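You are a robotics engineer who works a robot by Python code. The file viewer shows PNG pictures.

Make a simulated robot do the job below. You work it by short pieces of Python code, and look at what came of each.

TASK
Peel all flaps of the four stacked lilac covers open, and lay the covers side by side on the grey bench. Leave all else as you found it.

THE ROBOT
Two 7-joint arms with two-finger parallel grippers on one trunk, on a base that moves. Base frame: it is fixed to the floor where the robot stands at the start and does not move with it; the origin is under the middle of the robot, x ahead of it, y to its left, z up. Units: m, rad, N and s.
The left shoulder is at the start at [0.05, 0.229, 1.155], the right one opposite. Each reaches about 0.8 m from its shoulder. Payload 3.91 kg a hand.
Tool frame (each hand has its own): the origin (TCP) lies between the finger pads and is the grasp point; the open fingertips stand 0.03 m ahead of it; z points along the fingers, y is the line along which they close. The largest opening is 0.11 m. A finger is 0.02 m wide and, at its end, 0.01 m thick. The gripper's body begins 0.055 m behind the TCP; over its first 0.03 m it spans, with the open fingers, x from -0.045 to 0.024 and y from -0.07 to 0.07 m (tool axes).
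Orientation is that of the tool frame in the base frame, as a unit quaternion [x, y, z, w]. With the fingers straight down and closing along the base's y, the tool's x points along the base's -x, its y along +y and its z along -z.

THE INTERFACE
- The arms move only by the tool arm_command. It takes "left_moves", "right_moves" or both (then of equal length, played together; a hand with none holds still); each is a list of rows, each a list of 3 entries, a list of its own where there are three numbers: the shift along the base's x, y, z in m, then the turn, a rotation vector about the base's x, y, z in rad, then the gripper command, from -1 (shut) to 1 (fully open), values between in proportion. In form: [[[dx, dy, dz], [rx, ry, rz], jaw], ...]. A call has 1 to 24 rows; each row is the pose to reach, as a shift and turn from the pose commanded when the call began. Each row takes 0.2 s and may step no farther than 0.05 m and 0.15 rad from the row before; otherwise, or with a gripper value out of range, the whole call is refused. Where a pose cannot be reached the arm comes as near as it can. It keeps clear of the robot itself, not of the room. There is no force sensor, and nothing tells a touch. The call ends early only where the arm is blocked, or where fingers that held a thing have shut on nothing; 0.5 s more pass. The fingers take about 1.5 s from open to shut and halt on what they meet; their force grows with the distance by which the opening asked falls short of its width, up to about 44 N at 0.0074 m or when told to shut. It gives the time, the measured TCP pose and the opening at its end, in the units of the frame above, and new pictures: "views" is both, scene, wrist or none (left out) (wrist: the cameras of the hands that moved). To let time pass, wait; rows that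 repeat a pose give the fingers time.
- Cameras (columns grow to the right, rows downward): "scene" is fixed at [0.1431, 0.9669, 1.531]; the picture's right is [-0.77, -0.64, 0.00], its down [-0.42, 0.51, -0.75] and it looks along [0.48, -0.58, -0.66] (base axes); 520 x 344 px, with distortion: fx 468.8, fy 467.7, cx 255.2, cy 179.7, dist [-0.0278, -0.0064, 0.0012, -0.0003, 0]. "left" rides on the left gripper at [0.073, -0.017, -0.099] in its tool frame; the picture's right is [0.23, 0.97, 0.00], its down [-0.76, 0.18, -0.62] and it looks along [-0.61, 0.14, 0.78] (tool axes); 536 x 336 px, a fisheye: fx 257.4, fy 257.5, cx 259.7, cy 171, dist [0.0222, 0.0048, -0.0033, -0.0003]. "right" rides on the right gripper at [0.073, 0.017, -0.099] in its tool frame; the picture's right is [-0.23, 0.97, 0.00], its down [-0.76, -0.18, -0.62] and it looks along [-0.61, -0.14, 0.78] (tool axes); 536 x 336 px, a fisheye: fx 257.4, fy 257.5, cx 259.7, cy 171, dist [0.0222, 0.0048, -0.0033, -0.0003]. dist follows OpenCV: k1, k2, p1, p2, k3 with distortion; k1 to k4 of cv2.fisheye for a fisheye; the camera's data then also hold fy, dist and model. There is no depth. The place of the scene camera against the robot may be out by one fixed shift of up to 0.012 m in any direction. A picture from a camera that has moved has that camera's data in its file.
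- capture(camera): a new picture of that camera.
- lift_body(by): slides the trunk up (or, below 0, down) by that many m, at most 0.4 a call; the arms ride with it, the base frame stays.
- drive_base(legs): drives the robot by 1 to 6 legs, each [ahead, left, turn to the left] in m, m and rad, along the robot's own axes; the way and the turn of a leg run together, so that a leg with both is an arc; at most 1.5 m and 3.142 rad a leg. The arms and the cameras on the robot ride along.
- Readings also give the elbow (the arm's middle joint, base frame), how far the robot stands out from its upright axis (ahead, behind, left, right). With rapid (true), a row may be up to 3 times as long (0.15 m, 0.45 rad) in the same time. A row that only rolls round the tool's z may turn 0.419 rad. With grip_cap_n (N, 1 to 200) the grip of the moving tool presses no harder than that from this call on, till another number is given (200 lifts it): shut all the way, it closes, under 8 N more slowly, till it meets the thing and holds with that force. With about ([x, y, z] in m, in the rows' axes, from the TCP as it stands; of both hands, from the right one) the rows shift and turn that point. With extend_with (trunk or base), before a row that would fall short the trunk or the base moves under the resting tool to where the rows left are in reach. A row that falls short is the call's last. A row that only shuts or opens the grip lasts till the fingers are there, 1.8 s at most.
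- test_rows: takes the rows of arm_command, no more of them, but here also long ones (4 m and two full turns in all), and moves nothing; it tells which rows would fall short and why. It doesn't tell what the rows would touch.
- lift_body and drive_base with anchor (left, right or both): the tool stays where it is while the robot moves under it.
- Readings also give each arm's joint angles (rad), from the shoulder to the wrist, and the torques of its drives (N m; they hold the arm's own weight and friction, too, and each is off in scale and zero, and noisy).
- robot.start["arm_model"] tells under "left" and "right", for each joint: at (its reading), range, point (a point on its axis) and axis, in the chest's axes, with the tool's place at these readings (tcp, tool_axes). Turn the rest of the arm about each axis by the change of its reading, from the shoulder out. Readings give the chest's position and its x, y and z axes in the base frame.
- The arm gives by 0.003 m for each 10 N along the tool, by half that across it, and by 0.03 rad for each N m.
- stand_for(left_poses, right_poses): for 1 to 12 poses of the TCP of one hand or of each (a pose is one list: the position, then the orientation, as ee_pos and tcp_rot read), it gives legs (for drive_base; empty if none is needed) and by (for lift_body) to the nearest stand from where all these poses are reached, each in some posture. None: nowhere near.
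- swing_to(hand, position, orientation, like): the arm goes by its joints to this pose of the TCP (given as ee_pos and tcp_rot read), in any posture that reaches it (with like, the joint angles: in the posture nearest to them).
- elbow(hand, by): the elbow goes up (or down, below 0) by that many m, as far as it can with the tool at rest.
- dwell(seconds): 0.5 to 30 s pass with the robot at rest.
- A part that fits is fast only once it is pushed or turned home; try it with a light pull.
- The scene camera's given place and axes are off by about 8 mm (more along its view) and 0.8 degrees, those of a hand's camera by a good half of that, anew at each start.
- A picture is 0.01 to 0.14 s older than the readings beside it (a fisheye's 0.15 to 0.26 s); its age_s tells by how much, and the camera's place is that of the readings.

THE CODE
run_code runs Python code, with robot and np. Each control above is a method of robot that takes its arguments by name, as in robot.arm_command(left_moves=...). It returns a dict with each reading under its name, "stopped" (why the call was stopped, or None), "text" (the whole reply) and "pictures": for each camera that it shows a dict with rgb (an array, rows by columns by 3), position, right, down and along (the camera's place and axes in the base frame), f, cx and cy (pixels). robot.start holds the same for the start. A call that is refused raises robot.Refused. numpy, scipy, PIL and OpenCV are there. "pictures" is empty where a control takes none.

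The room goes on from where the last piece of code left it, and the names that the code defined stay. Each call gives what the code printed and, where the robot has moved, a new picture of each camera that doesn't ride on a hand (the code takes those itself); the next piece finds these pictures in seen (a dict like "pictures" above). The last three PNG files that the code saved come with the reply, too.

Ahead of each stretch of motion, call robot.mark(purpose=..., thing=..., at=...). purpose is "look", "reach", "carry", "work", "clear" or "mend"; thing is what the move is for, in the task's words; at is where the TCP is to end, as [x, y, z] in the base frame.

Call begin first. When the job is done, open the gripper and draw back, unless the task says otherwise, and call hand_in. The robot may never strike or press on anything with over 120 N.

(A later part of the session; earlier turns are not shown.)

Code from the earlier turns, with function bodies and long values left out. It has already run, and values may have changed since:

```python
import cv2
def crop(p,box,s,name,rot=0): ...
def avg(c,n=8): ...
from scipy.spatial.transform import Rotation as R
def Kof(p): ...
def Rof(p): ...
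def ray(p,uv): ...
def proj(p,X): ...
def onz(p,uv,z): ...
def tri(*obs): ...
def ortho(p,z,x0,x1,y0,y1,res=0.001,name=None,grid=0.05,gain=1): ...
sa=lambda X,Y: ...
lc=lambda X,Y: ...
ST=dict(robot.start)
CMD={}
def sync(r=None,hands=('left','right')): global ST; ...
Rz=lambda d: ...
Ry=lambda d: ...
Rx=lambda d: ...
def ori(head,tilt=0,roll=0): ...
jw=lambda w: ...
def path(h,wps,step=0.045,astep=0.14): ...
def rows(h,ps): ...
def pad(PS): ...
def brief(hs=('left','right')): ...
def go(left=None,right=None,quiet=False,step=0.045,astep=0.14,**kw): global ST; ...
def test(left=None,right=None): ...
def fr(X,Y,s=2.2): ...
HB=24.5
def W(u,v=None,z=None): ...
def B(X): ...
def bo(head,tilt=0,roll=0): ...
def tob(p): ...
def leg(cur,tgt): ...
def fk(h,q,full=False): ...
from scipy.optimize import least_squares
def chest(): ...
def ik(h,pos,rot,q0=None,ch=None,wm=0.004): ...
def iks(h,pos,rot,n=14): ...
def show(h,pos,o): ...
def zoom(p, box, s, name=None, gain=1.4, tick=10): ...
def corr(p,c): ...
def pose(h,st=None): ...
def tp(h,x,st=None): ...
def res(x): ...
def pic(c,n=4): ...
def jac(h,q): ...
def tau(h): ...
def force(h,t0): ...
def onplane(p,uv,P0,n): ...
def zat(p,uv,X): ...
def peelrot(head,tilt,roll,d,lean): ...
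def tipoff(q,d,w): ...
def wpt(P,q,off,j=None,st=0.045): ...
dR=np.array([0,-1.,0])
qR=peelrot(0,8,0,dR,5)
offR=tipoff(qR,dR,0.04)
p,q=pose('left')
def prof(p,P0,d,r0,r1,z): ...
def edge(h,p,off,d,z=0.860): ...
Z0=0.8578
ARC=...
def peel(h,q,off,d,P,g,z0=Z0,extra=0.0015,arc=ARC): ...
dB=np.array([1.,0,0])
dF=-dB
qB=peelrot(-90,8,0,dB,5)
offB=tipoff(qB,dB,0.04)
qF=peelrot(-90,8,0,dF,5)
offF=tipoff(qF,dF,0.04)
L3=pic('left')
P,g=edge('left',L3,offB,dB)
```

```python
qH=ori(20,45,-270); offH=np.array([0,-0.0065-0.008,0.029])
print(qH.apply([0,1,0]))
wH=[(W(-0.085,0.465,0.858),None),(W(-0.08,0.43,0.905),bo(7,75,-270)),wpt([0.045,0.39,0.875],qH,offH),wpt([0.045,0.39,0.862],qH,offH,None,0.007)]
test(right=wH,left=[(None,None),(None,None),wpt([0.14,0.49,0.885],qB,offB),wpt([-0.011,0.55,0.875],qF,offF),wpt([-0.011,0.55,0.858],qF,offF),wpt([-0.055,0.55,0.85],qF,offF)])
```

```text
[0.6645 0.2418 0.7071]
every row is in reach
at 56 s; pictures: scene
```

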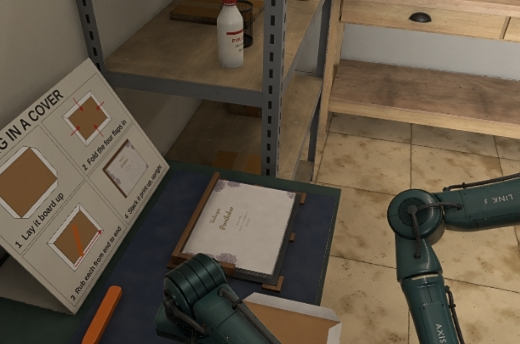

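```python
robot.mark(purpose='reach',thing='board of the first cover, to hold it down',at=wH[-1][0].tolist())
go(right=[(None,None,jw(0.013))]+wH)
tr0=tau('right')
go(right=[wpt([0.045,0.39,0.851],qH,offH,None,0.004)],left=[wpt([0.14,0.49,0.885],qB,offB,None,0.012)],quiet=True); print(tp('right',offH),force('right',tr0))
robot.mark(purpose='reach',thing='front flap of the first cover',at=wpt([-0.011,0.55,0.858],qF,offF)[0].tolist())
go(left=[wpt([0.07,0.55,0.885],peelrot(-90,8,0,dF,0),np.array([.01,0,.03])),wpt([-0.008,0.55,0.873],qF,offF),wpt([-0.010,0.55,0.861],qF,offF,None,0.006)])
L3=pic('left'); zoom(L3,(0,0,536,336),2,'a.png',1.2,50)
R3=pic('right'); zoom(R3,(0,0,536,336),2,'b.png',1.2,50)
def edge(h,p,off,d,z=0.860,ss=(0.008,0.014,0.020,0.026)):
    P=tp(h,off); a=pose(h)[1].apply([1,0,0]); a[2]=0; a-=d*np.dot(a,d); a/=np.linalg.norm(a); out=[]
    for s in ss:
        rs,c=prof(p,P+a*s,d,-0.002,0.024,z); b=c[:,2]; g=b[4:]-b[:-4]; out.append(rs[np.argmax(g)+2])
    print('gap mm',np.round(np.array(out)*1e3,1),'P',P)
    return P,float(np.median(out))
P,g=edge('left',L3,offF,dF,ss=(0.004,0.006,0.008))
```

```text
right [0.3658, 0.6007, 0.8917] err mm [-1.1 -0.7 -1.1] deg [ 0.2 -0.1  0.2] w 0.0133 
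   q [1.881, 0.412, -2.19, 1.993, 0.679, -0.881, -2.991] tau [12.83, -0.98, 6.43, -1.51, -0.53, -0.3, 0.06] elb [0.3325, 0.2637, 1.183]
[0.0448 0.3906 0.8596] [-0.2883 -1.0033 12.6159]
left [0.2449, 0.7184, 0.8929] err mm [ 0.4 -0.6 -0.8] deg [ 0.1 -0.1  0.2] w 0.0404 
   q [1.29, 0.632, -1.279, 1.765, 1.51, -1.649, -0.464] tau [12.08, 1.16, 5.76, 0.31, 0.04, 0.19, -0.02] elb [0.0004, 0.9179, 1.0383]
gap mm [23.4 23.4 23.4] P [-0.0099  0.5494  0.8602]
at 64 s; pictures: scene, a.png, b.png
```

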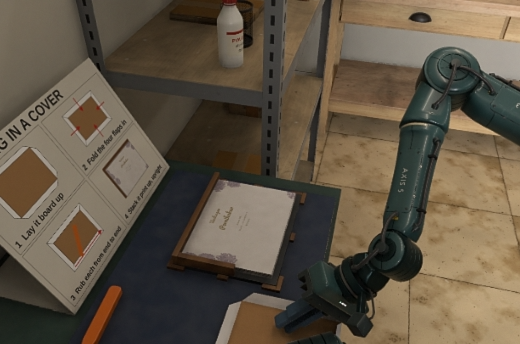

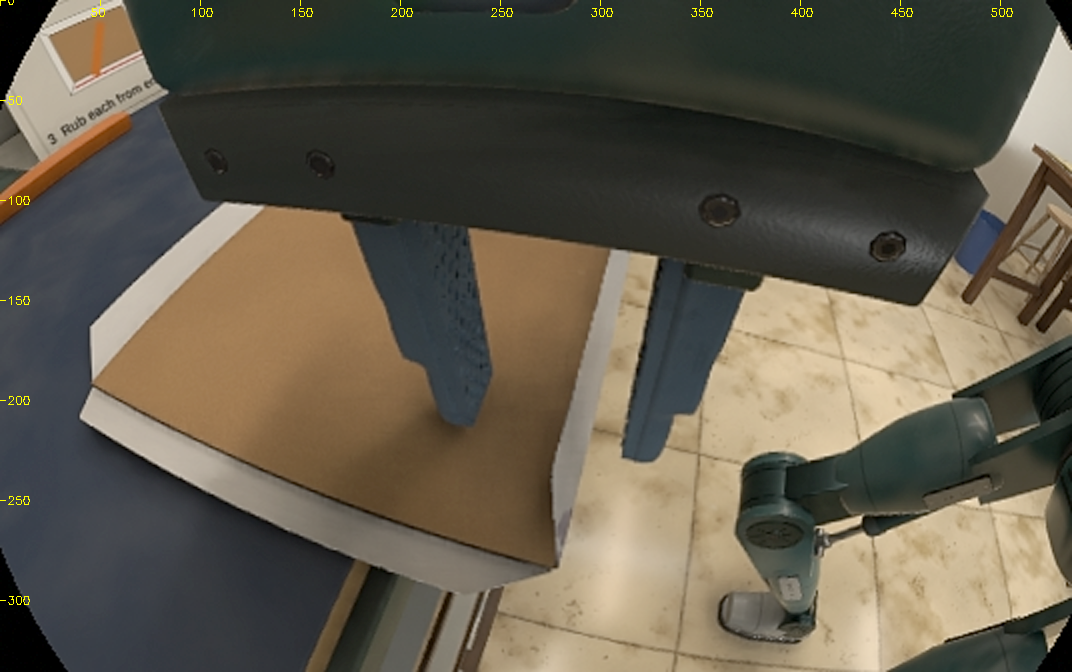

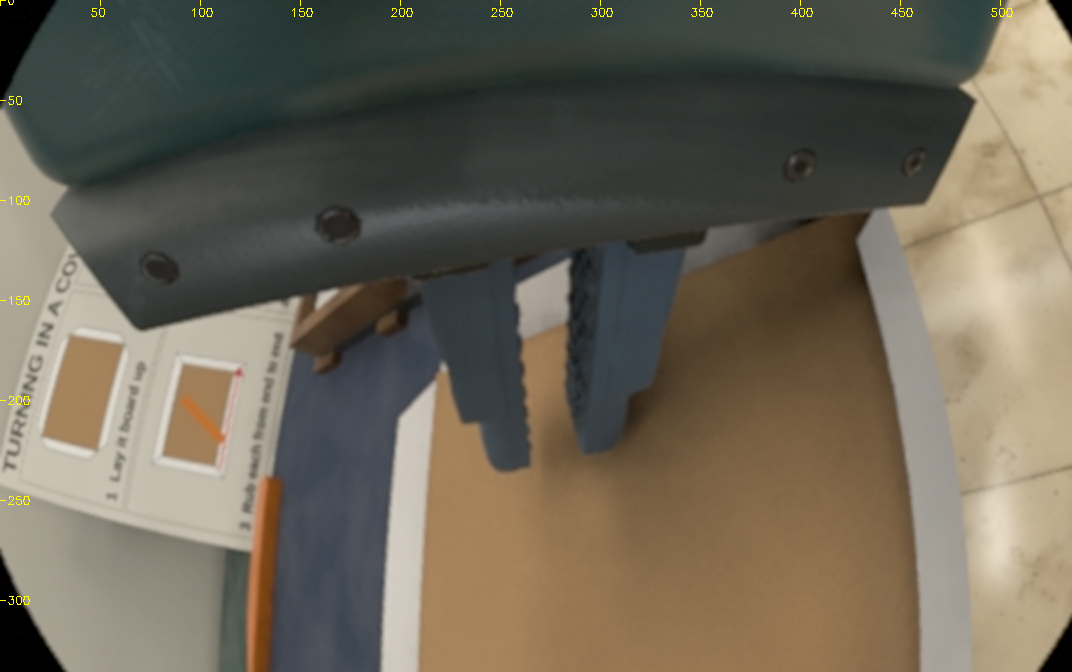

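```python
zl=zoom(L3,(0,0,536,336),2)
for uv in [(557,567),(93,386),(628,251)]: print(onz(L3,zl(*uv),0.8573))
uh=onz(L3,zl(557,567),0.8573)[0]
robot.mark(purpose='work',thing='front flap of the first cover',at=wpt([uh-0.012,0.55,0.855],qF,offF)[0].tolist())
E=peel('left',qF,offF,dF,P,P[0]-uh-0.0185,arc=[(0.003,0.003),(0.012,0.007),(0.020,0.011),(0.027,0.008),(0.030,0.002),(0.030,-0.004)])
L4=pic('left'); zoom(L4,(0,0,536,336),2,'a.png',1.2,50)
```

```text
[-0.0414  0.5812  0.8573]
[0.1229 0.583  0.8573]
[-0.0404  0.4459  0.8573]
end [-0.0539  0.5515  0.8531] [0.4322 1.0164 2.2088]
at 65 s; pictures: scene, a.png
```

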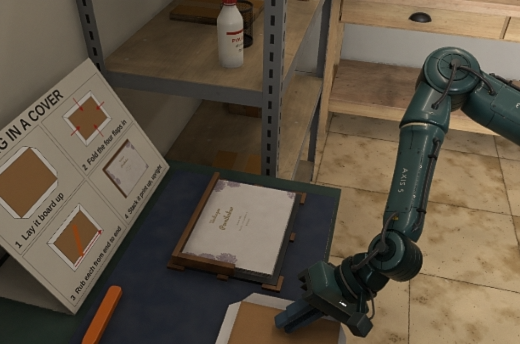

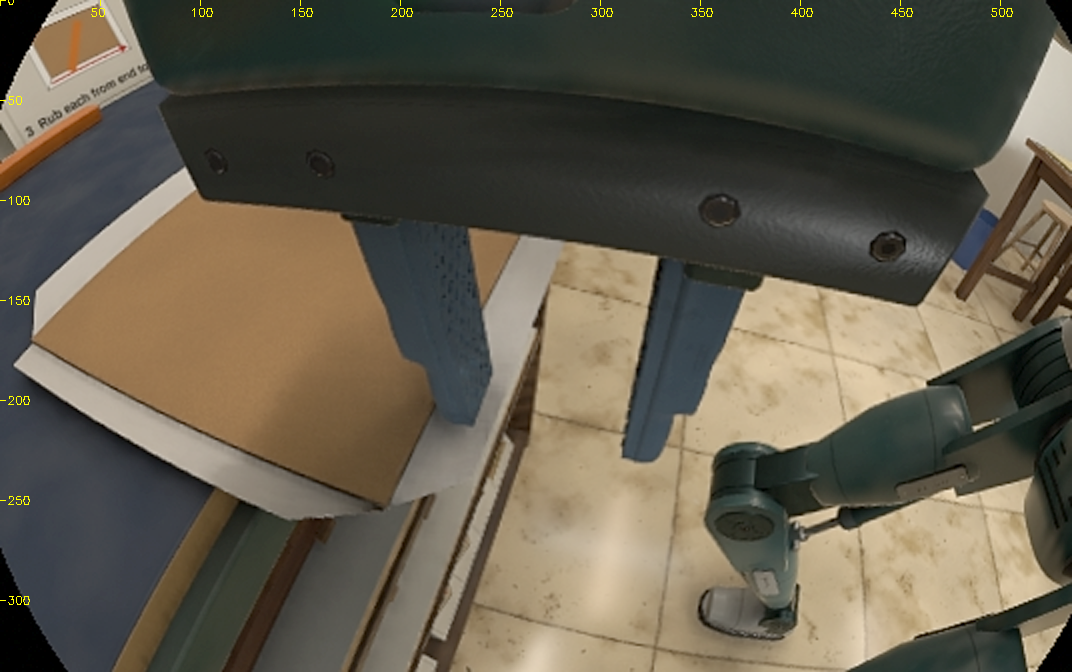

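```python
wR=[wpt([0.04,0.39,0.88],qH,offH,jw(0.03)),(W(-0.095,0.43,0.905),bo(5,78,-270)),(W(-0.10,0.455,0.858),bo(0,90,-270))]
wL=[wpt([-0.053,0.555,0.885],qF,offF),(W(0.045,0.60,0.97),bo(-90,15,0))]
test(right=wR,left=wL)
robot.mark(purpose='reach',thing='first opened cover',at=W(-0.036,0.455,0.8565).tolist())
go(left=wL,right=[(None,None)]+wR)
L5=pic('left',8); zl=zoom(L5,(0,0,536,336),2.2,'a.png',1.2,50)
R5=pic('right'); zr=zoom(R5,(0,0,536,336),2,'b.png',1.2,50)
```

```text
right hand would fall short: row 3 (row 3: joint 2, 6 at its end (1 is at the shoulder); short by 0.027 m and 0.122 rad; another posture of the arm reaches the last pose; with extend_with the robot looks for a place from which the rows are in reach)
left [0.2872, 0.8012, 0.9698] err mm [ 0.1  1.6 -0.2] deg [ 0.  -0.   0.2] w 0.0404 
   q [1.396, 0.689, -1.154, 1.529, 1.6, -1.681, -0.749] tau [13.67, 0.93, 5.85, 0.36, 0.16, 0.14, 0.03] elb [-0.0116, 0.9268, 1.0689]
right [0.2238, 0.5972, 0.8818] err mm [  8.5 -10.4  23.8] deg [-2.9  5.4  2.6] w 0.0301 
   q [1.773, -0.41, -2.463, 2.093, 0.529, -2.012, -1.937] tau [9.68, 1.09, 3.58, 0.13, -0.36, -0.97, 0.01] elb [0.2281, 0.477, 1.1449]
at 68 s; pictures: scene, a.png, b.png
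```

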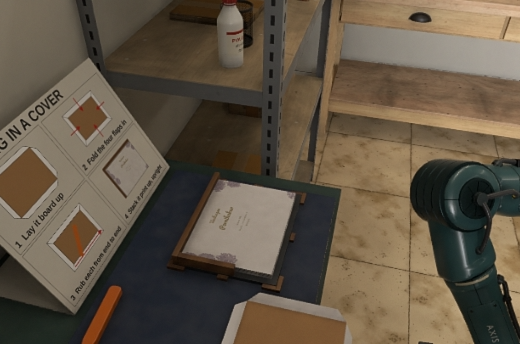

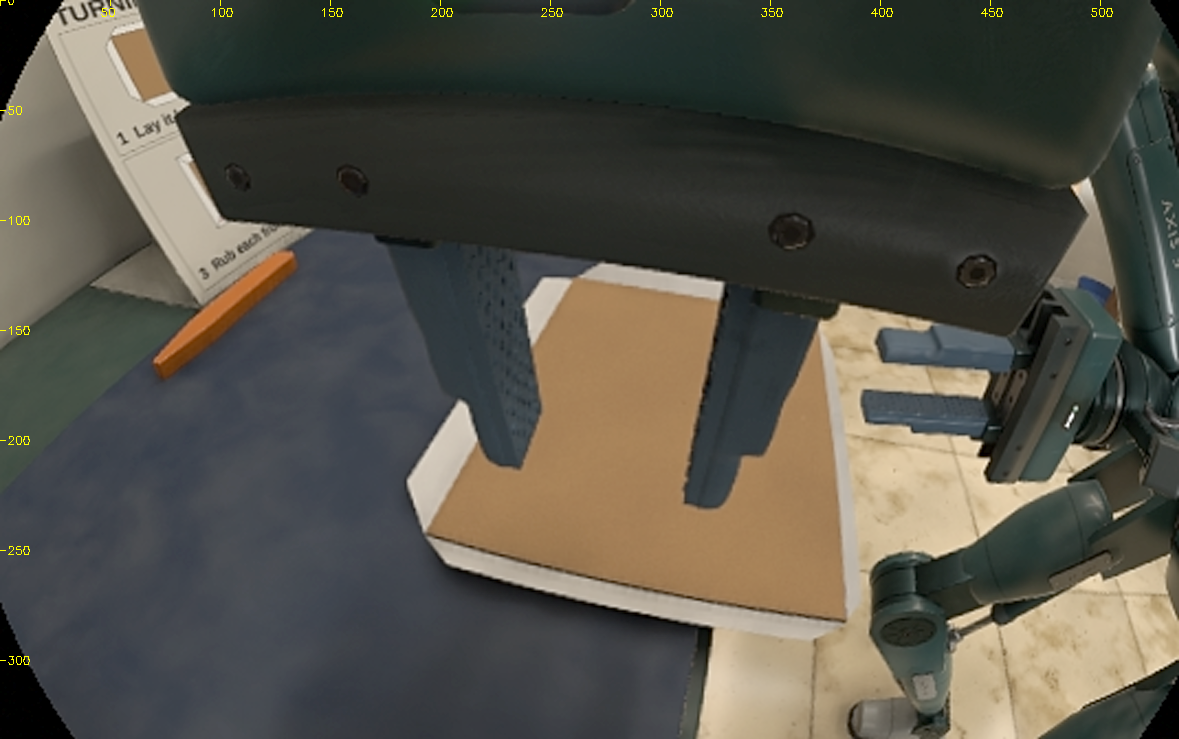

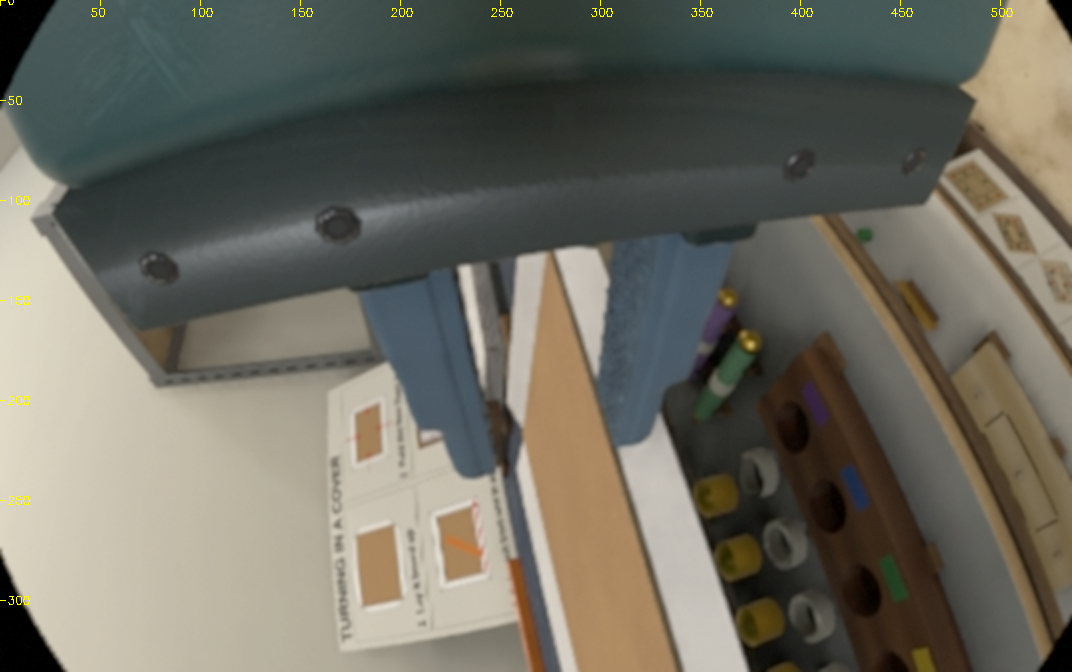

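```python
sync()
BLc,FLc,BRc=[onz(L5,zl(*uv),0.8573) for uv in [(427,533),(846,621),(574,278)]]; print(BLc,FLc,BRc)
def fang(p,uv,C,al,d):
    f=lambda x: proj(p,C+np.array(al)*0.018+x[1]*(np.array(d)*np.cos(x[0])+np.array([0,0,1])*np.sin(x[0]))-[0,0,0.002])-uv
    s=least_squares(lambda x:np.r_[f(x),(x[1]-0.0185)/0.001],[0.2,0.0185]); return round(np.degrees(s.x[0]),1),round(s.x[1],4),np.round(s.fun,1)
print('back',fang(L5,zl(407,482),BLc,(0,-1,0),(1,0,0)),fang(L5,zl(541,278),BRc,(0,1,0),(1,0,0)))
print('left',fang(L5,zl(447,566),BLc,(-1,0,0),(0,1,0)),fang(L5,zl(809,640),FLc,(1,0,0),(0,1,0)))
print('right',fang(L5,zl(601,263),BRc,(-1,0,0),(0,-1,0)))
print('front',fang(L5,zl(859,603),FLc,(0,-1,0),(-1,0,0)))
cp,cR=chest()
for dv,dz,du in [(0,0,0),(0,-0.06,0),(0.1,0,0),(0.1,-0.05,0),(0.07,-0.05,0)]:
    ch=(cp+Rz(HB).apply([du,dv,dz]),cR); print(dv,dz)
    q0=[1.215,0.005,-2.093,1.787,-0.332,-1.951,-2.719]
    for pos,o in [((-0.10,0.468,0.858),(0,90,-270)),((-0.033,0.468,0.858),(0,90,-270))]:
        q,e,m=ik('right',W(pos),bo(*o),q0,ch); print('   R',np.round(q,2),round(e,4),round(m,2))
    for w in [wpt([0.035,0.342,0.855],qR,offR),wpt([0.148,0.48,0.855],qB,offB)]:
        q,e,m=ik('left',w[0],w[1],None,ch); print('   L',np.round(q,2),round(e,4),round(m,2))
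```

```text
[0.1171 0.5803 0.8573] [-0.0504  0.5798  0.8573] [0.117  0.3621 0.8573]
back (np.float64(23.2), np.float64(0.0186), array([-0.1, -0. ,  0.1])) (np.float64(25.4), np.float64(0.0188), array([-0.4, -0.2,  0.3]))
left (np.float64(32.3), np.float64(0.0189), array([-0.8, -0.1,  0.4])) (np.float64(35.5), np.float64(0.0185), array([0., 0., 0.]))
right (np.float64(31.9), np.float64(0.0181), array([-2. ,  0.3, -0.4]))
front (np.float64(-45.5), np.float64(0.0182), array([-0.2, -0.6, -0.3]))
0 0
   R [ 0.92  0.07 -1.95  1.89 -0.7  -2.01 -3.  ] 0.0033 0.0
   R [ 0.94  0.12 -1.83  1.78 -0.65 -1.8  -2.98] 0.0 0.02
   L [ 1.52 -0.07 -1.6   1.14  1.44 -1.4   1.22] 0.0 0.33
   L [ 1.48  0.06 -1.44  0.66  1.48 -1.42 -0.99] 0.0 0.46
0 -0.06
   R [ 1.08  0.09 -1.92  2.02 -0.57 -2.01 -3.  ] 0.0814 0.0
   R [ 1.28  0.05 -1.98  1.92 -0.31 -1.98 -2.84] 0.0 0.03
   L [ 1.67 -0.07 -1.61  1.14  1.58 -1.44  1.21] 0.0 0.33
   L [ 1.6   0.06 -1.48  0.66  1.58 -1.5  -0.98] 0.0 0.46
0.1 0
   R [ 0.88  0.42 -1.96  2.15 -0.85 -1.93 -3.  ] 0.0001 0.0
   R [ 0.9   0.46 -1.81  2.02 -0.76 -1.71 -2.97] 0.0 0.03
   L [ 1.5  -0.4  -1.57  0.72  1.42 -1.38  1.13] 0.0397 0.0
   L [ 1.5  -0.36 -1.33  0.13  1.38 -1.39 -1.1 ] 0.0315 0.04
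0.1 -0.05
   R [ 1.06  0.41 -2.    2.28 -0.71 -2.01 -3.  ] 0.0283 0.0
   R [ 1.12  0.44 -1.9   2.15 -0.58 -1.84 -2.96] 0.0 0.05
   L [ 1.62 -0.4  -1.57  0.72  1.53 -1.43  1.13] 0.0391 0.0
   L [ 1.59 -0.36 -1.33  0.13  1.43 -1.46 -1.09] 0.0307 0.04
0.07 -0.05
   R [ 1.06  0.31 -1.97  2.2  -0.68 -2.01 -3.  ] 0.0482 0.0
   R [ 1.15  0.33 -1.91  2.08 -0.53 -1.88 -2.94] 0.0 0.06
   L [ 1.62 -0.34 -1.56  0.78  1.52 -1.46  1.13] 0.0001 0.06
   L [ 1.58 -0.29 -1.3   0.19  1.39 -1.49 -1.11] 0.0013 0.11
at 68 s; pictures: none, as the robot has not moved
```

```python
r=robot.dwell(seconds=6); ST={**ST,**r}
L6=pic('left',8); R6=pic('right',6)
z5=zoom(L5,(170,105,410,305),5,'a.png',1.2,20); z6=zoom(L6,(170,105,410,305),5,'b.png',1.2,20); zr=zoom(R6,(220,100,420,336),4,'c.png',1.2,20)
```

```text
at 74 s; pictures: scene, a.png, b.png, c.png
```

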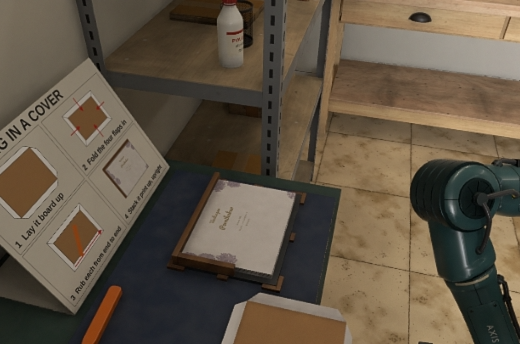

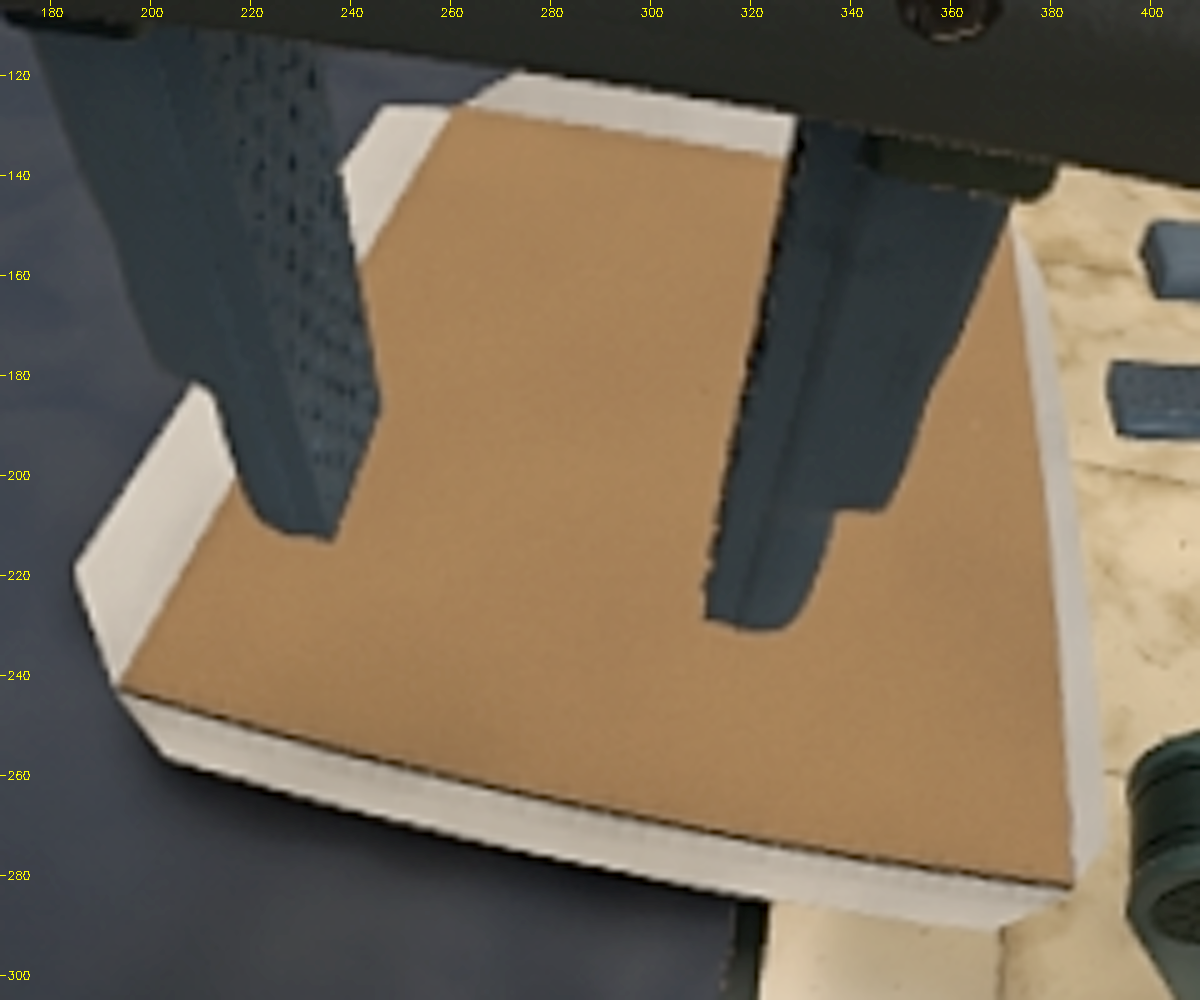

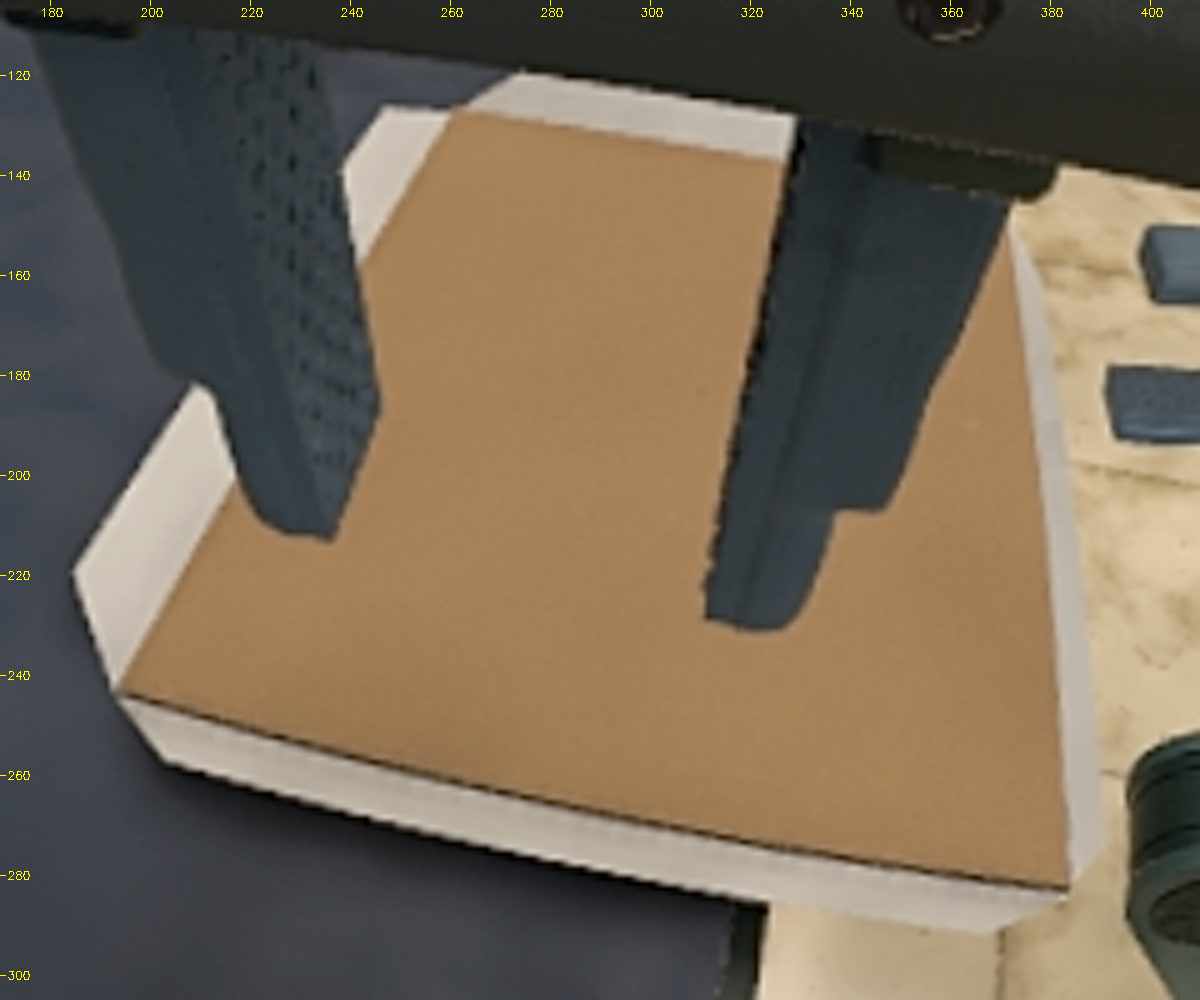

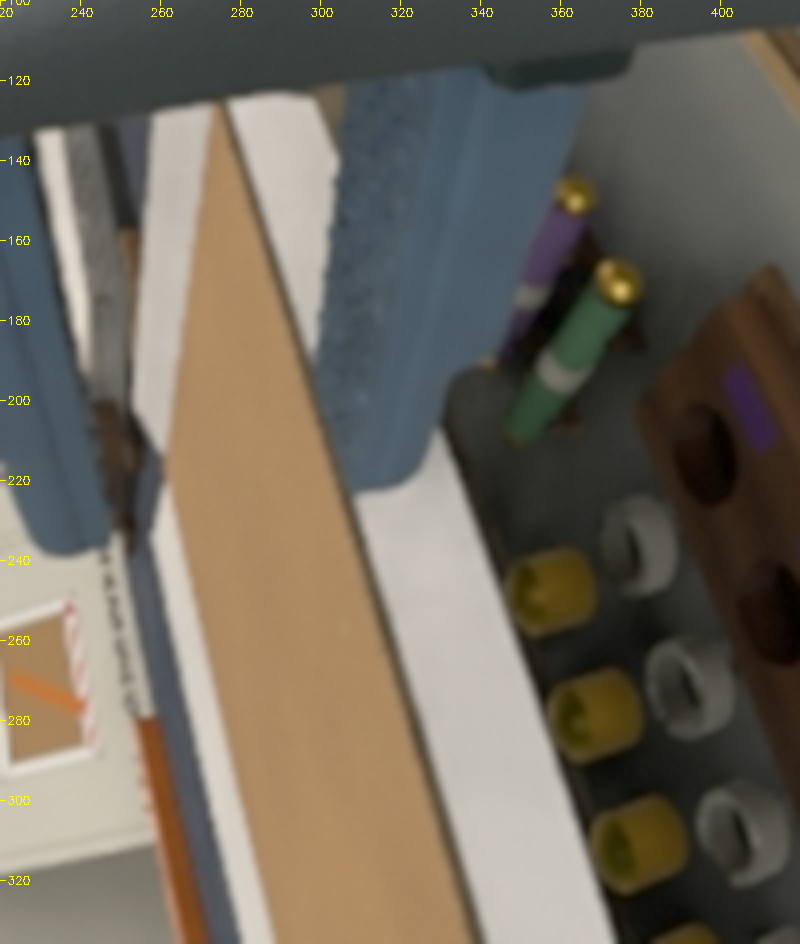

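```python
def covpts(x):
    u,v,z,yaw,aB,aL,aR,aF,w,hu,hv=x; Rm=Rz(np.degrees(yaw)); c=np.array([u,v,z]); o={}
    for n,(su,sv) in dict(BL=(1,1),FL=(-1,1),BR=(1,-1),FR=(-1,-1)).items():
        o[n]=c+Rm.apply([su*hu,sv*hv,0])
        a=aB if su>0 else aF; o[n+'u']=c+Rm.apply([su*(hu+w*np.cos(a)),sv*(hv-w),w*np.sin(a)-0.001])
        a=aL if sv>0 else aR; o[n+'v']=c+Rm.apply([su*(hu-w),sv*(hv+w*np.cos(a)),w*np.sin(a)-0.001])
    return o
def fitcov(obs,x0):
    x0=np.array(x0,float)
    f=lambda x:np.r_[np.concatenate([proj(p,covpts(x)[n])-uv for p,n,uv in obs]),(x-x0)/np.array([1,1,.002,1,5,5,5,5,.001,.002,.002])]
    s=least_squares(f,x0); x=s.x; print('pos',x[:3],'yaw',np.degrees(x[3]).round(1),'B L R F',np.degrees(x[4:8]).round(1),x[8:],'rms',np.sqrt(np.mean(s.fun[:-11]**2)).round(2)); return x
x0=[0.035,0.47,0.8573,0,.3,.3,.3,0,.018,.084,.111]
oL=[(L6,n,z6(*uv)) for n,uv in dict(BL=(119,692),FL=(1068,888),BR=(453,110),BLu=(73,570),BRu=(384,106),BLv=(163,762),FLv=(988,933),BRv=(517,73),FLu=(1101,845)).items()]
oR=[(R6,n,zr(*uv)) for n,uv in dict(FR=(219,97),BR=(165,465),FRu=(312,95),FRv=(153,112),BRv=(133,408),BRu=(151,540)).items()]
fitcov(oL,x0); fitcov(oR,x0)
zl4=zoom(L4,(0,0,536,336),2)
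fitcov([(L4,n,zl4(*uv)) for n,uv in dict(BL=(34,341),FL=(387,506),BLu=(37,290),BLv=(15,366),FLv=(290,520),FLu=(470,482)).items()],x0)
fitcov([(L3,n,zl4(*uv)) for n,uv in dict(BL=(93,385),FL=(556,567),BLu=(90,327),BLv=(80,418),FLv=(455,593),FLu=(552,470)).items()],[0.035,0.47,0.8573,0,.3,.3,.3,2,.018,.084,.111])
```

```text
pos [0.0347 0.4703 0.8565] yaw 0.3 B L R F [ 28.   31.3  25.2 -44.3] [0.0176 0.0839 0.11  ] rms 0.44
pos [0.0305 0.4731 0.8554] yaw -0.1 B L R F [ 26.9  17.2  36.1 -32.6] [0.018  0.0829 0.111 ] rms 0.47
pos [0.0399 0.4719 0.8555] yaw 0.3 B L R F [ 25.4  31.7  17.2 -27.4] [0.0175 0.0818 0.111 ] rms 0.28
pos [0.0427 0.4713 0.8567] yaw 0.4 B L R F [ 19.9  35.7  17.2 109.8] [0.0187 0.0825 0.111 ] rms 0.89
at 74 s; pictures: none, as the robot has not moved
```

```python
robot.mark(purpose='reach',thing='first opened cover',at=W(-0.038,0.462,0.8562).tolist())
r=robot.elbow(hand='right',by=-0.14); sync(r); brief(['right'])
qP=bo(6,90,-270)
wR=[(W(-0.104,0.455,0.868),qP,jw(0.036)),(W(-0.102,0.455,0.854),qP),(W(-0.04,0.462,0.855),qP)]
test(right=wR)
```

```text
right [0.2238, 0.5972, 0.8817] err mm [0. 0. 0.] deg [0. 0. 0.] w 0.0301 
   q [1.772, -0.41, -2.463, 2.093, 0.529, -2.012, -1.937] tau [10.26, 0.77, 3.58, -0.24, -0.3, -0.98, 0.05] elb [0.2281, 0.477, 1.1449]
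right hand would fall short: row 1, 2 (row 1: joint 2, 6 at its end (1 is at the shoulder); short by 0.02 m and 0.122 rad; another posture of the arm reaches the last pose; with extend_with the robot looks for a place from which the rows are in reach)
at 75 s; pictures: scene
```

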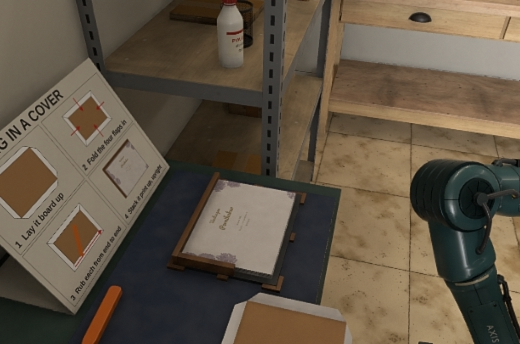

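```python
def ok(left=None,right=None):
    PS={h:path(h,w,0.3,0.7) for h,w in (('left',left),('right',right)) if w}
    pad(PS); t=robot.test_rows(**{h+'_moves':rows(h,PS[h]) for h in PS})['text']
    if 'every row' not in t: print(t); return False
    return True
qP=bo(0,90,-270)
wR=[(W(-0.103,0.462,0.872),bo(0,72,-270),jw(0.04)),(W(-0.10,0.465,0.859),bo(0,72,-270)),(W(-0.04,0.465,0.856),qP)]
print(ok(right=wR))
print(ok(right=wR+[(W(-0.02,0.465,0.88),qP)]))
```

```text
True
True
at 75 s; pictures: scene
```

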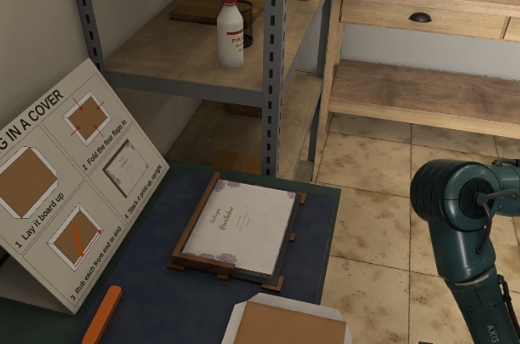

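```python
go(right=wR+[(None,None,-1),(None,None,-1)])
if ST['right_gripper_width']>0.0005:
    robot.mark(purpose='carry',thing='first opened cover',at=W(-0.03,0.465,0.88).tolist())
    go(right=[(W(-0.03,0.465,0.88),qP,None,0.015)])
L6=pic('left',8); R6=pic('right',6)
z6=zoom(L6,(150,95,450,335),4,'b.png',1.2,20); zr=zoom(R6,(220,100,420,336),3,'c.png',1.2,20)
```

```text
right [0.2648, 0.6435, 0.8549] err mm [-1.   2.  -1.1] deg [ 0.2 -0.2  0.3] w 0.0021 
   q [1.518, -0.267, -2.435, 1.785, 0.18, -1.998, -2.227] tau [11.49, -0.65, 4.24, -0.3, -0.62, -0.76, 0.04] elb [0.2637, 0.4501, 1.0749]
right [0.2749, 0.6457, 0.8793] err mm [ 0.   0.  -0.7] deg [ 0.  -0.1  0.2] w 0.0021 
   q [1.524, -0.166, -2.323, 1.836, 0.084, -1.991, -2.365] tau [12.39, -0.73, 4.94, -0.05, -0.89, -0.96, 0.07] elb [0.2841, 0.4234, 1.0758]
at 79 s; pictures: scene, b.png, c.png
```

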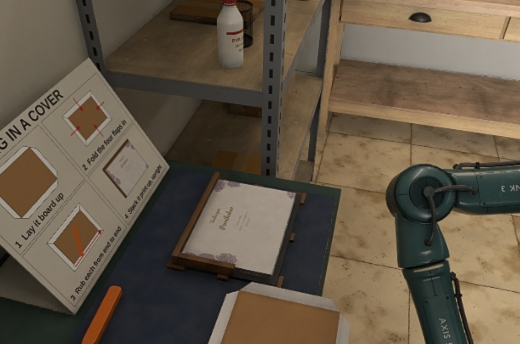

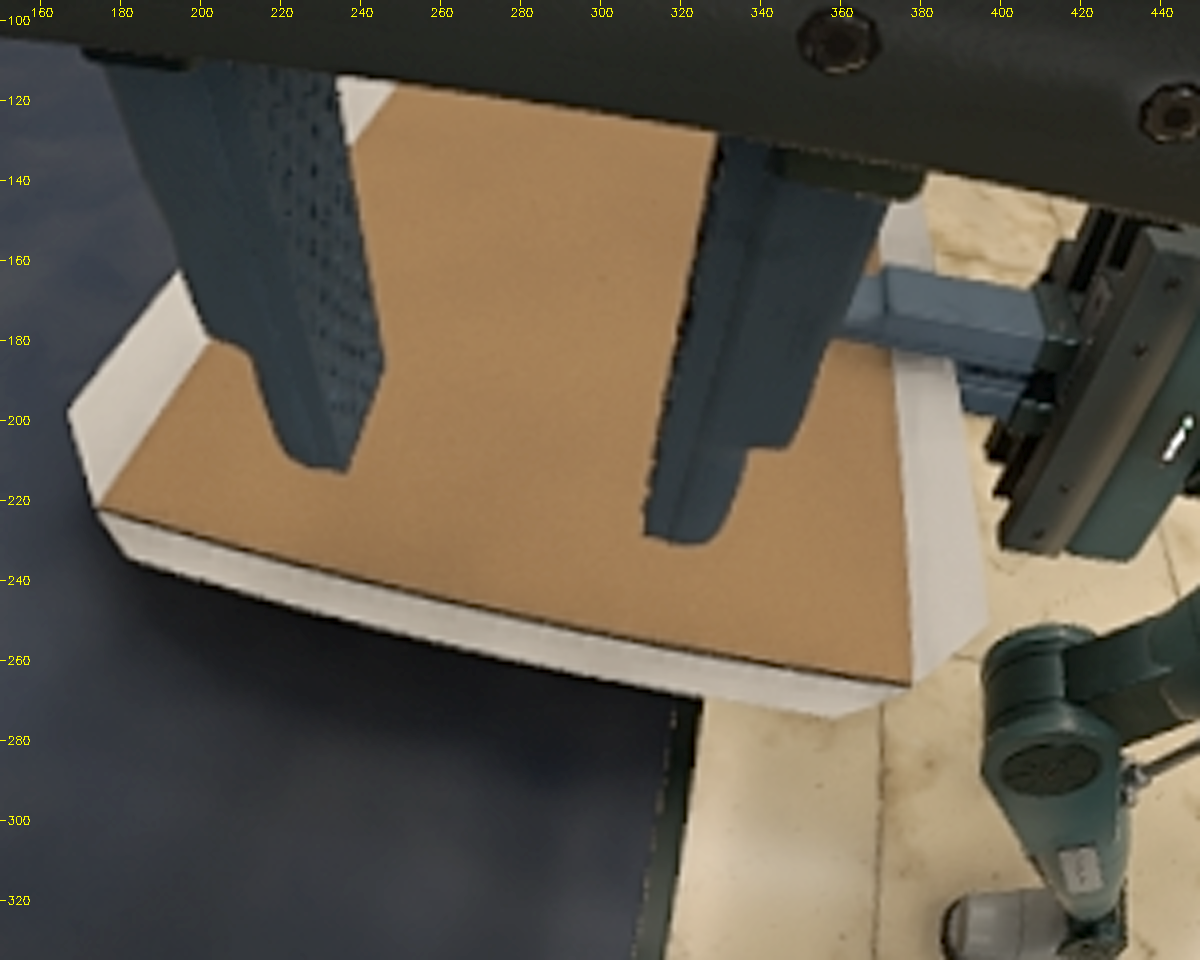

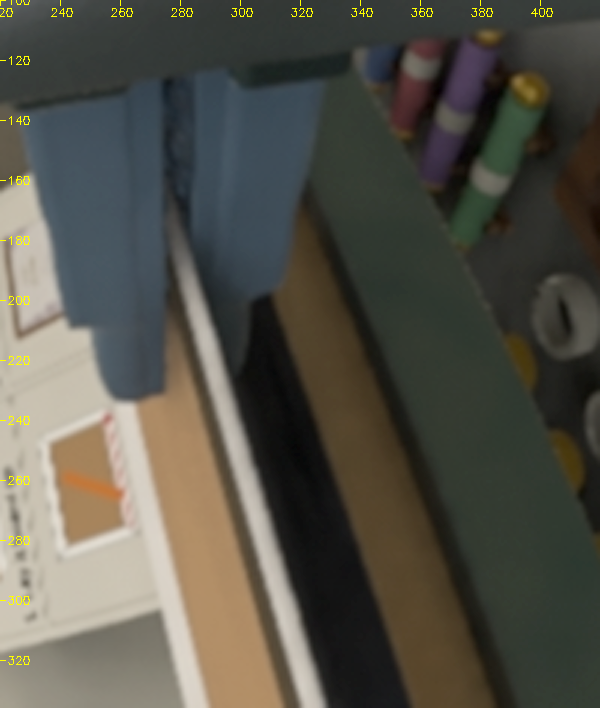

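```python
qV=ori(-90,0,0)
robot.mark(purpose='work',thing='left flap of the first cover',at=W(0.045,0.604,0.905).tolist())
go(left=[wpt([0.045,0.594,0.895],qV,[-.01,0,.03]),wpt([0.045,0.594,0.8755],qV,[-.01,0,.03],None,0.008)])
L7=pic('left'); z7=zoom(L7,(0,0,536,336),2,'a.png',1.2,50)
go(left=[wpt([0.045,0.594,0.90],qV,[-.01,0,.03],None,0.01),wpt([0.06,0.56,0.93],qV,[-.01,0,.03])])
L6=pic('left',8); z6=zoom(L6,(0,0,536,336),2.3,'b.png',1.2,50)
```

```text
left [0.2859, 0.8016, 0.9041] err mm [ 0.4 -1.7 -1.4] deg [0.1 0.1 0.2] w 0.0404 
   q [1.363, 0.613, -1.297, 1.531, 1.393, -1.717, -0.691] tau [13.24, 0.56, 5.73, 0.46, -0.07, 0.08, 0.02] elb [0.0095, 0.9113, 1.0562]
left [0.3122, 0.7766, 0.9598] err mm [-1.  -2.  -0.2] deg [0.1 0.1 0.2] w 0.0404 
   q [1.477, 0.49, -1.281, 1.421, 1.449, -1.803, -0.668] tau [14.14, 0.93, 5.61, 0.65, -0.05, 0.13, 0.05] elb [0.0419, 0.8879, 1.0843]
at 82 s; pictures: scene, a.png, b.png
```

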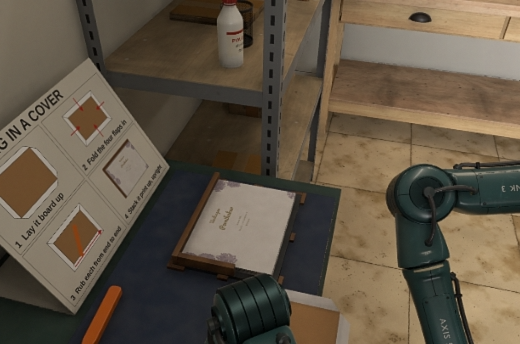

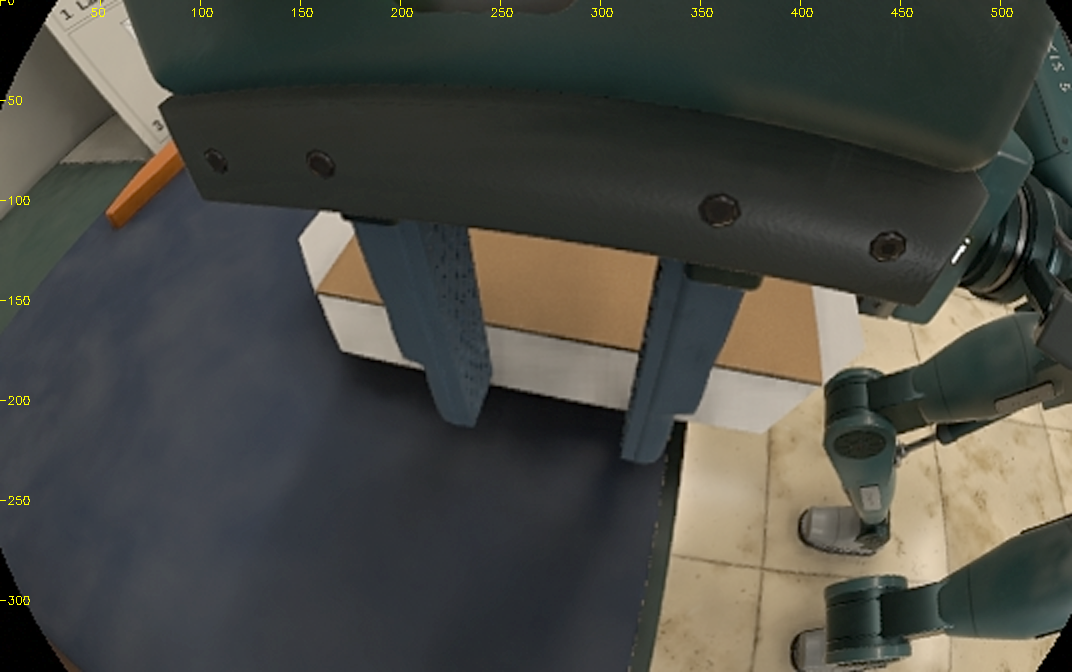

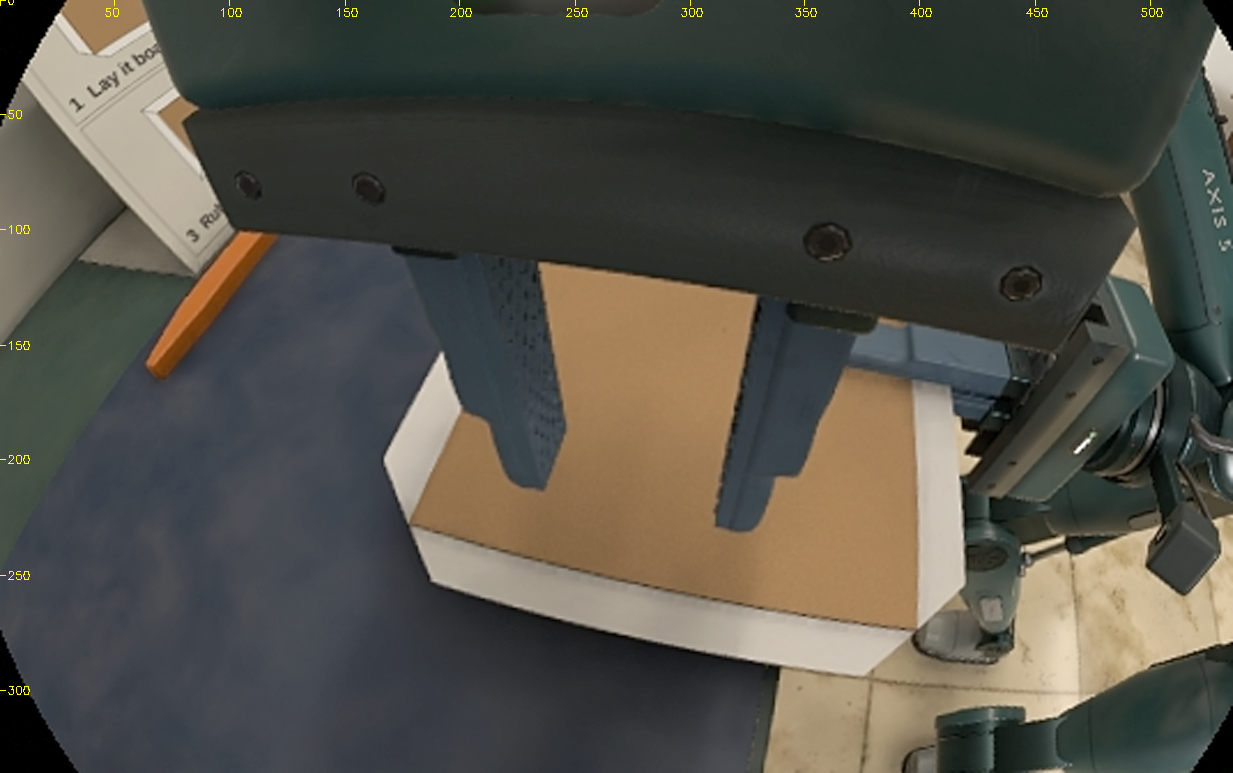

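```python
x0=[0.045,0.47,0.8805,0,.3,0,.3,0,.0177,.084,.111]
fitcov([(L7,n,z7(*uv)) for n,uv in dict(BL=(318,292),FL=(822,383),BLu=(298,240),BLv=(342,351),FLv=(764,433),FLu=(865,351)).items()],x0)
fitcov([(L6,n,z6(*uv)) for n,uv in dict(BL=(411,524),FL=(917,629),BLu=(384,460),BLv=(432,581),FLv=(865,677),FLu=(965,585)).items()],x0)
```

```text
pos [0.0507 0.4698 0.8798] yaw 0.7 B L R F [ 20.8 -11.9  17.2  -3.1] [0.018  0.0828 0.111 ] rms 0.44
pos [0.0495 0.4684 0.8803] yaw 0.2 B L R F [22.5 14.1 17.2  2. ] [0.0176 0.0837 0.111 ] rms 0.42
at 82 s; pictures: none, as the robot has not moved
```

```python
oR_=[.01,0,.03]; oB_=[0,-.0265,.03]
w1=[wpt([0.045,0.345,0.91],qV,oR_),wpt([0.045,0.345,0.89],qV,oR_),wpt([0.045,0.345,0.8745],qV,oR_,None,0.008),wpt([0.045,0.345,0.8745],qV,oR_)]
w2=[wpt([0.048,0.35,0.905],qV,oR_),wpt([0.146,0.49,0.908],qV,oB_),wpt([0.146,0.49,0.89],qV,oB_),wpt([0.146,0.49,0.8745],qV,oB_,None,0.008)]
if ok(left=w1+w2):
    robot.mark(purpose='work',thing='right flap of the first cover',at=w1[-1][0].tolist()); go(left=w1[:-1])
    robot.mark(purpose='work',thing='back flap of the first cover',at=w2[-1][0].tolist()); go(left=w2)
    wl=[wpt([0.143,0.495,0.91],qV,oB_),(W(0.05,0.72,1.04),bo(0,40,0))]
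    if ok(left=wl):
        robot.mark(purpose='carry',thing='first opened cover',at=W(-0.02,0.30,0.95).tolist())
        go(left=wl,right=[(None,None),(None,None),(None,None),(W(-0.02,0.30,0.95),qP)])
S3=pic('scene',8); zs=zoom(S3,(180,130,400,330),5,'a.png',1.2,20)
print(B([-0.5208,1.8533,0.818]),B([-0.7718,2.3752,0.818]),B([-0.9228,1.518,0.818]))
```

```text
left hand would fall short: row 16, 17, 18, 19 (row 16: the arm is stretched; short by 0.007 m and 0.0 rad; no clear posture reaches the last pose from here; it does with the base 0.1 m ahead and 0.0 to the left; it does with the tool turned by [0.105, -0.244, 0.0] rad about the base axes; with extend_with the robot looks for a place from which the rows are in reach)
[-0.2532  1.8938  0.818 ] [-0.2652  2.4728  0.818 ] [-0.7581  1.7554  0.818 ]
at 82 s; pictures: scene, a.png
```

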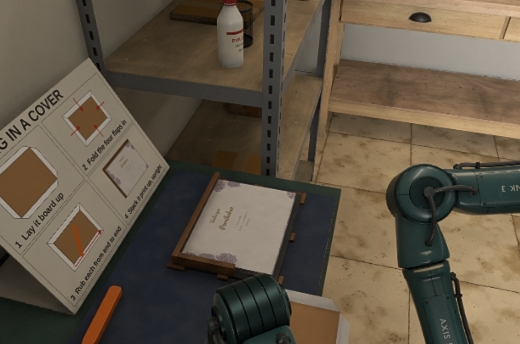

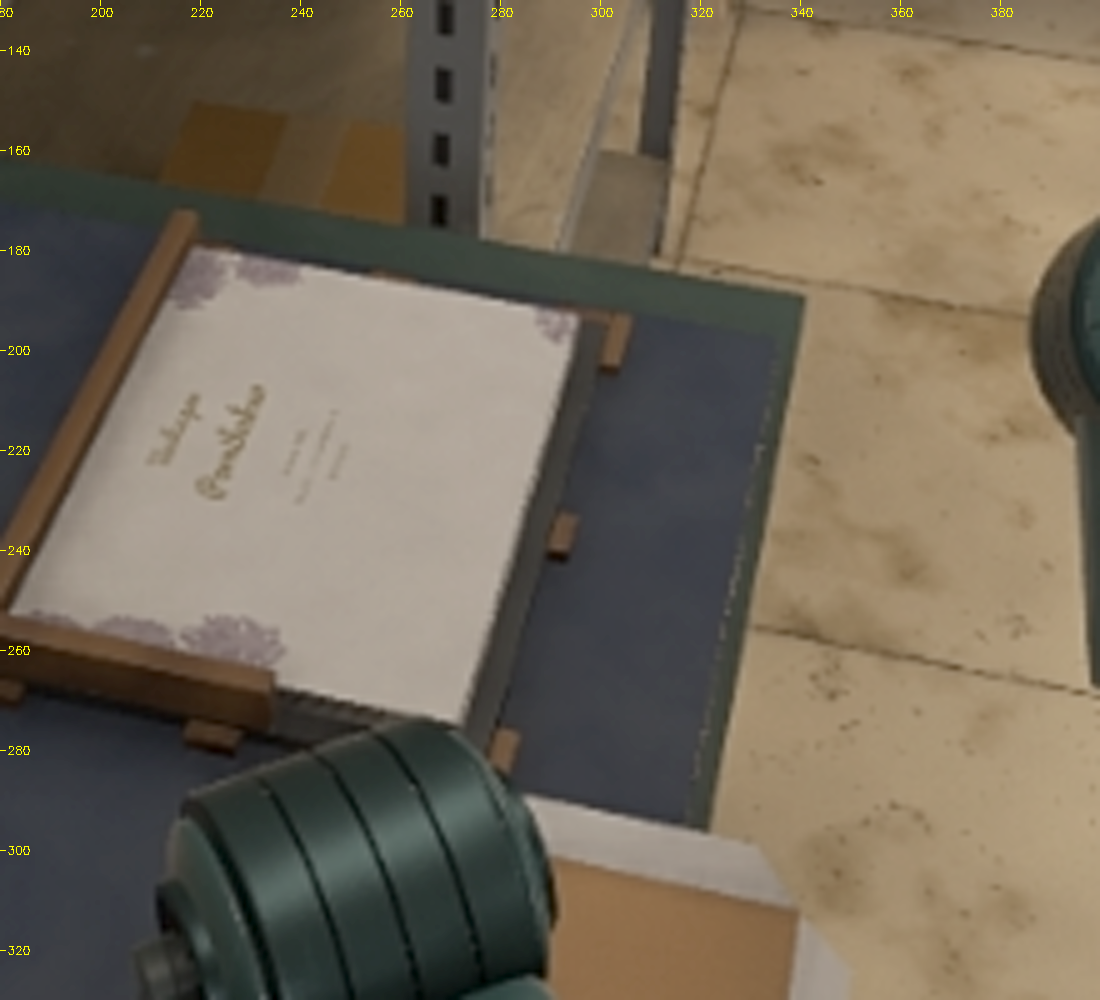

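```python
w2=[wpt([0.048,0.35,0.905],qV,oR_),wpt([0.151,0.52,0.905],qB,offB),wpt([0.151,0.52,0.89],qB,offB),wpt([0.151,0.52,0.8745],qB,offB,None,0.008)]
wl=[wpt([0.148,0.52,0.91],qB,offB),(W(0.05,0.72,1.04),bo(0,40,0))]
if ok(left=w1+w2+wl):
    robot.mark(purpose='work',thing='right flap of the first cover',at=w1[-1][0].tolist()); go(left=w1[:-1])
    robot.mark(purpose='work',thing='back flap of the first cover',at=w2[-1][0].tolist()); go(left=w2)
    robot.mark(purpose='carry',thing='first opened cover',at=W(-0.02,0.30,0.95).tolist())
    go(left=wl,right=[(None,None),(None,None),(None,None),(W(-0.02,0.30,0.95),qP)])
S3=pic('scene',8); zs=zoom(S3,(200,130,420,330),5,'a.png',1.2,20)
```

```text
left [0.3961, 0.5563, 0.904] err mm [-0.9 -2.2 -0.5] deg [0.1 0.1 0.2] w 0.0404 
   q [1.445, -0.169, -1.374, 0.92, 1.339, -1.67, -0.508] tau [14.09, 0.19, 4.49, 1.07, -0.09, 0.12, 0.04] elb [0.1401, 0.7161, 1.0695]
left [0.4338, 0.7707, 0.9058] err mm [-1.  -2.  -1.4] deg [0.1 0.4 0.1] w 0.0404 
   q [1.449, 0.145, -1.274, 0.74, 1.356, -1.524, -1.016] tau [15.85, -0.03, 3.78, 0.97, 0.0, 0.21, -0.01] elb [0.1108, 0.8086, 1.0708]
left [0.241, 0.909, 1.0397] err mm [-0.9 -1.9 -0.3] deg [-0.1 -0.2 -0. ] w 0.0404 
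   q [1.339, 1.1, -1.018, 2.007, 1.1, -1.45, 0.819] tau [10.05, 1.42, 5.59, -0.87, -0.42, 0.32, 0.01] elb [-0.1307, 0.9633, 1.0801]
right [0.3519, 0.4999, 0.9505] err mm [-0.5  0.2  0.5] deg [ 0.1 -0.1  0.3] w 0.0021 
   q [1.726, 0.442, -2.396, 2.325, -0.222, -1.901, -2.466] tau [11.69, -0.77, 4.99, 0.77, -0.86, -0.82, -0.01] elb [0.3442, 0.2539, 1.1355]
at 90 s; pictures: scene, a.png
```

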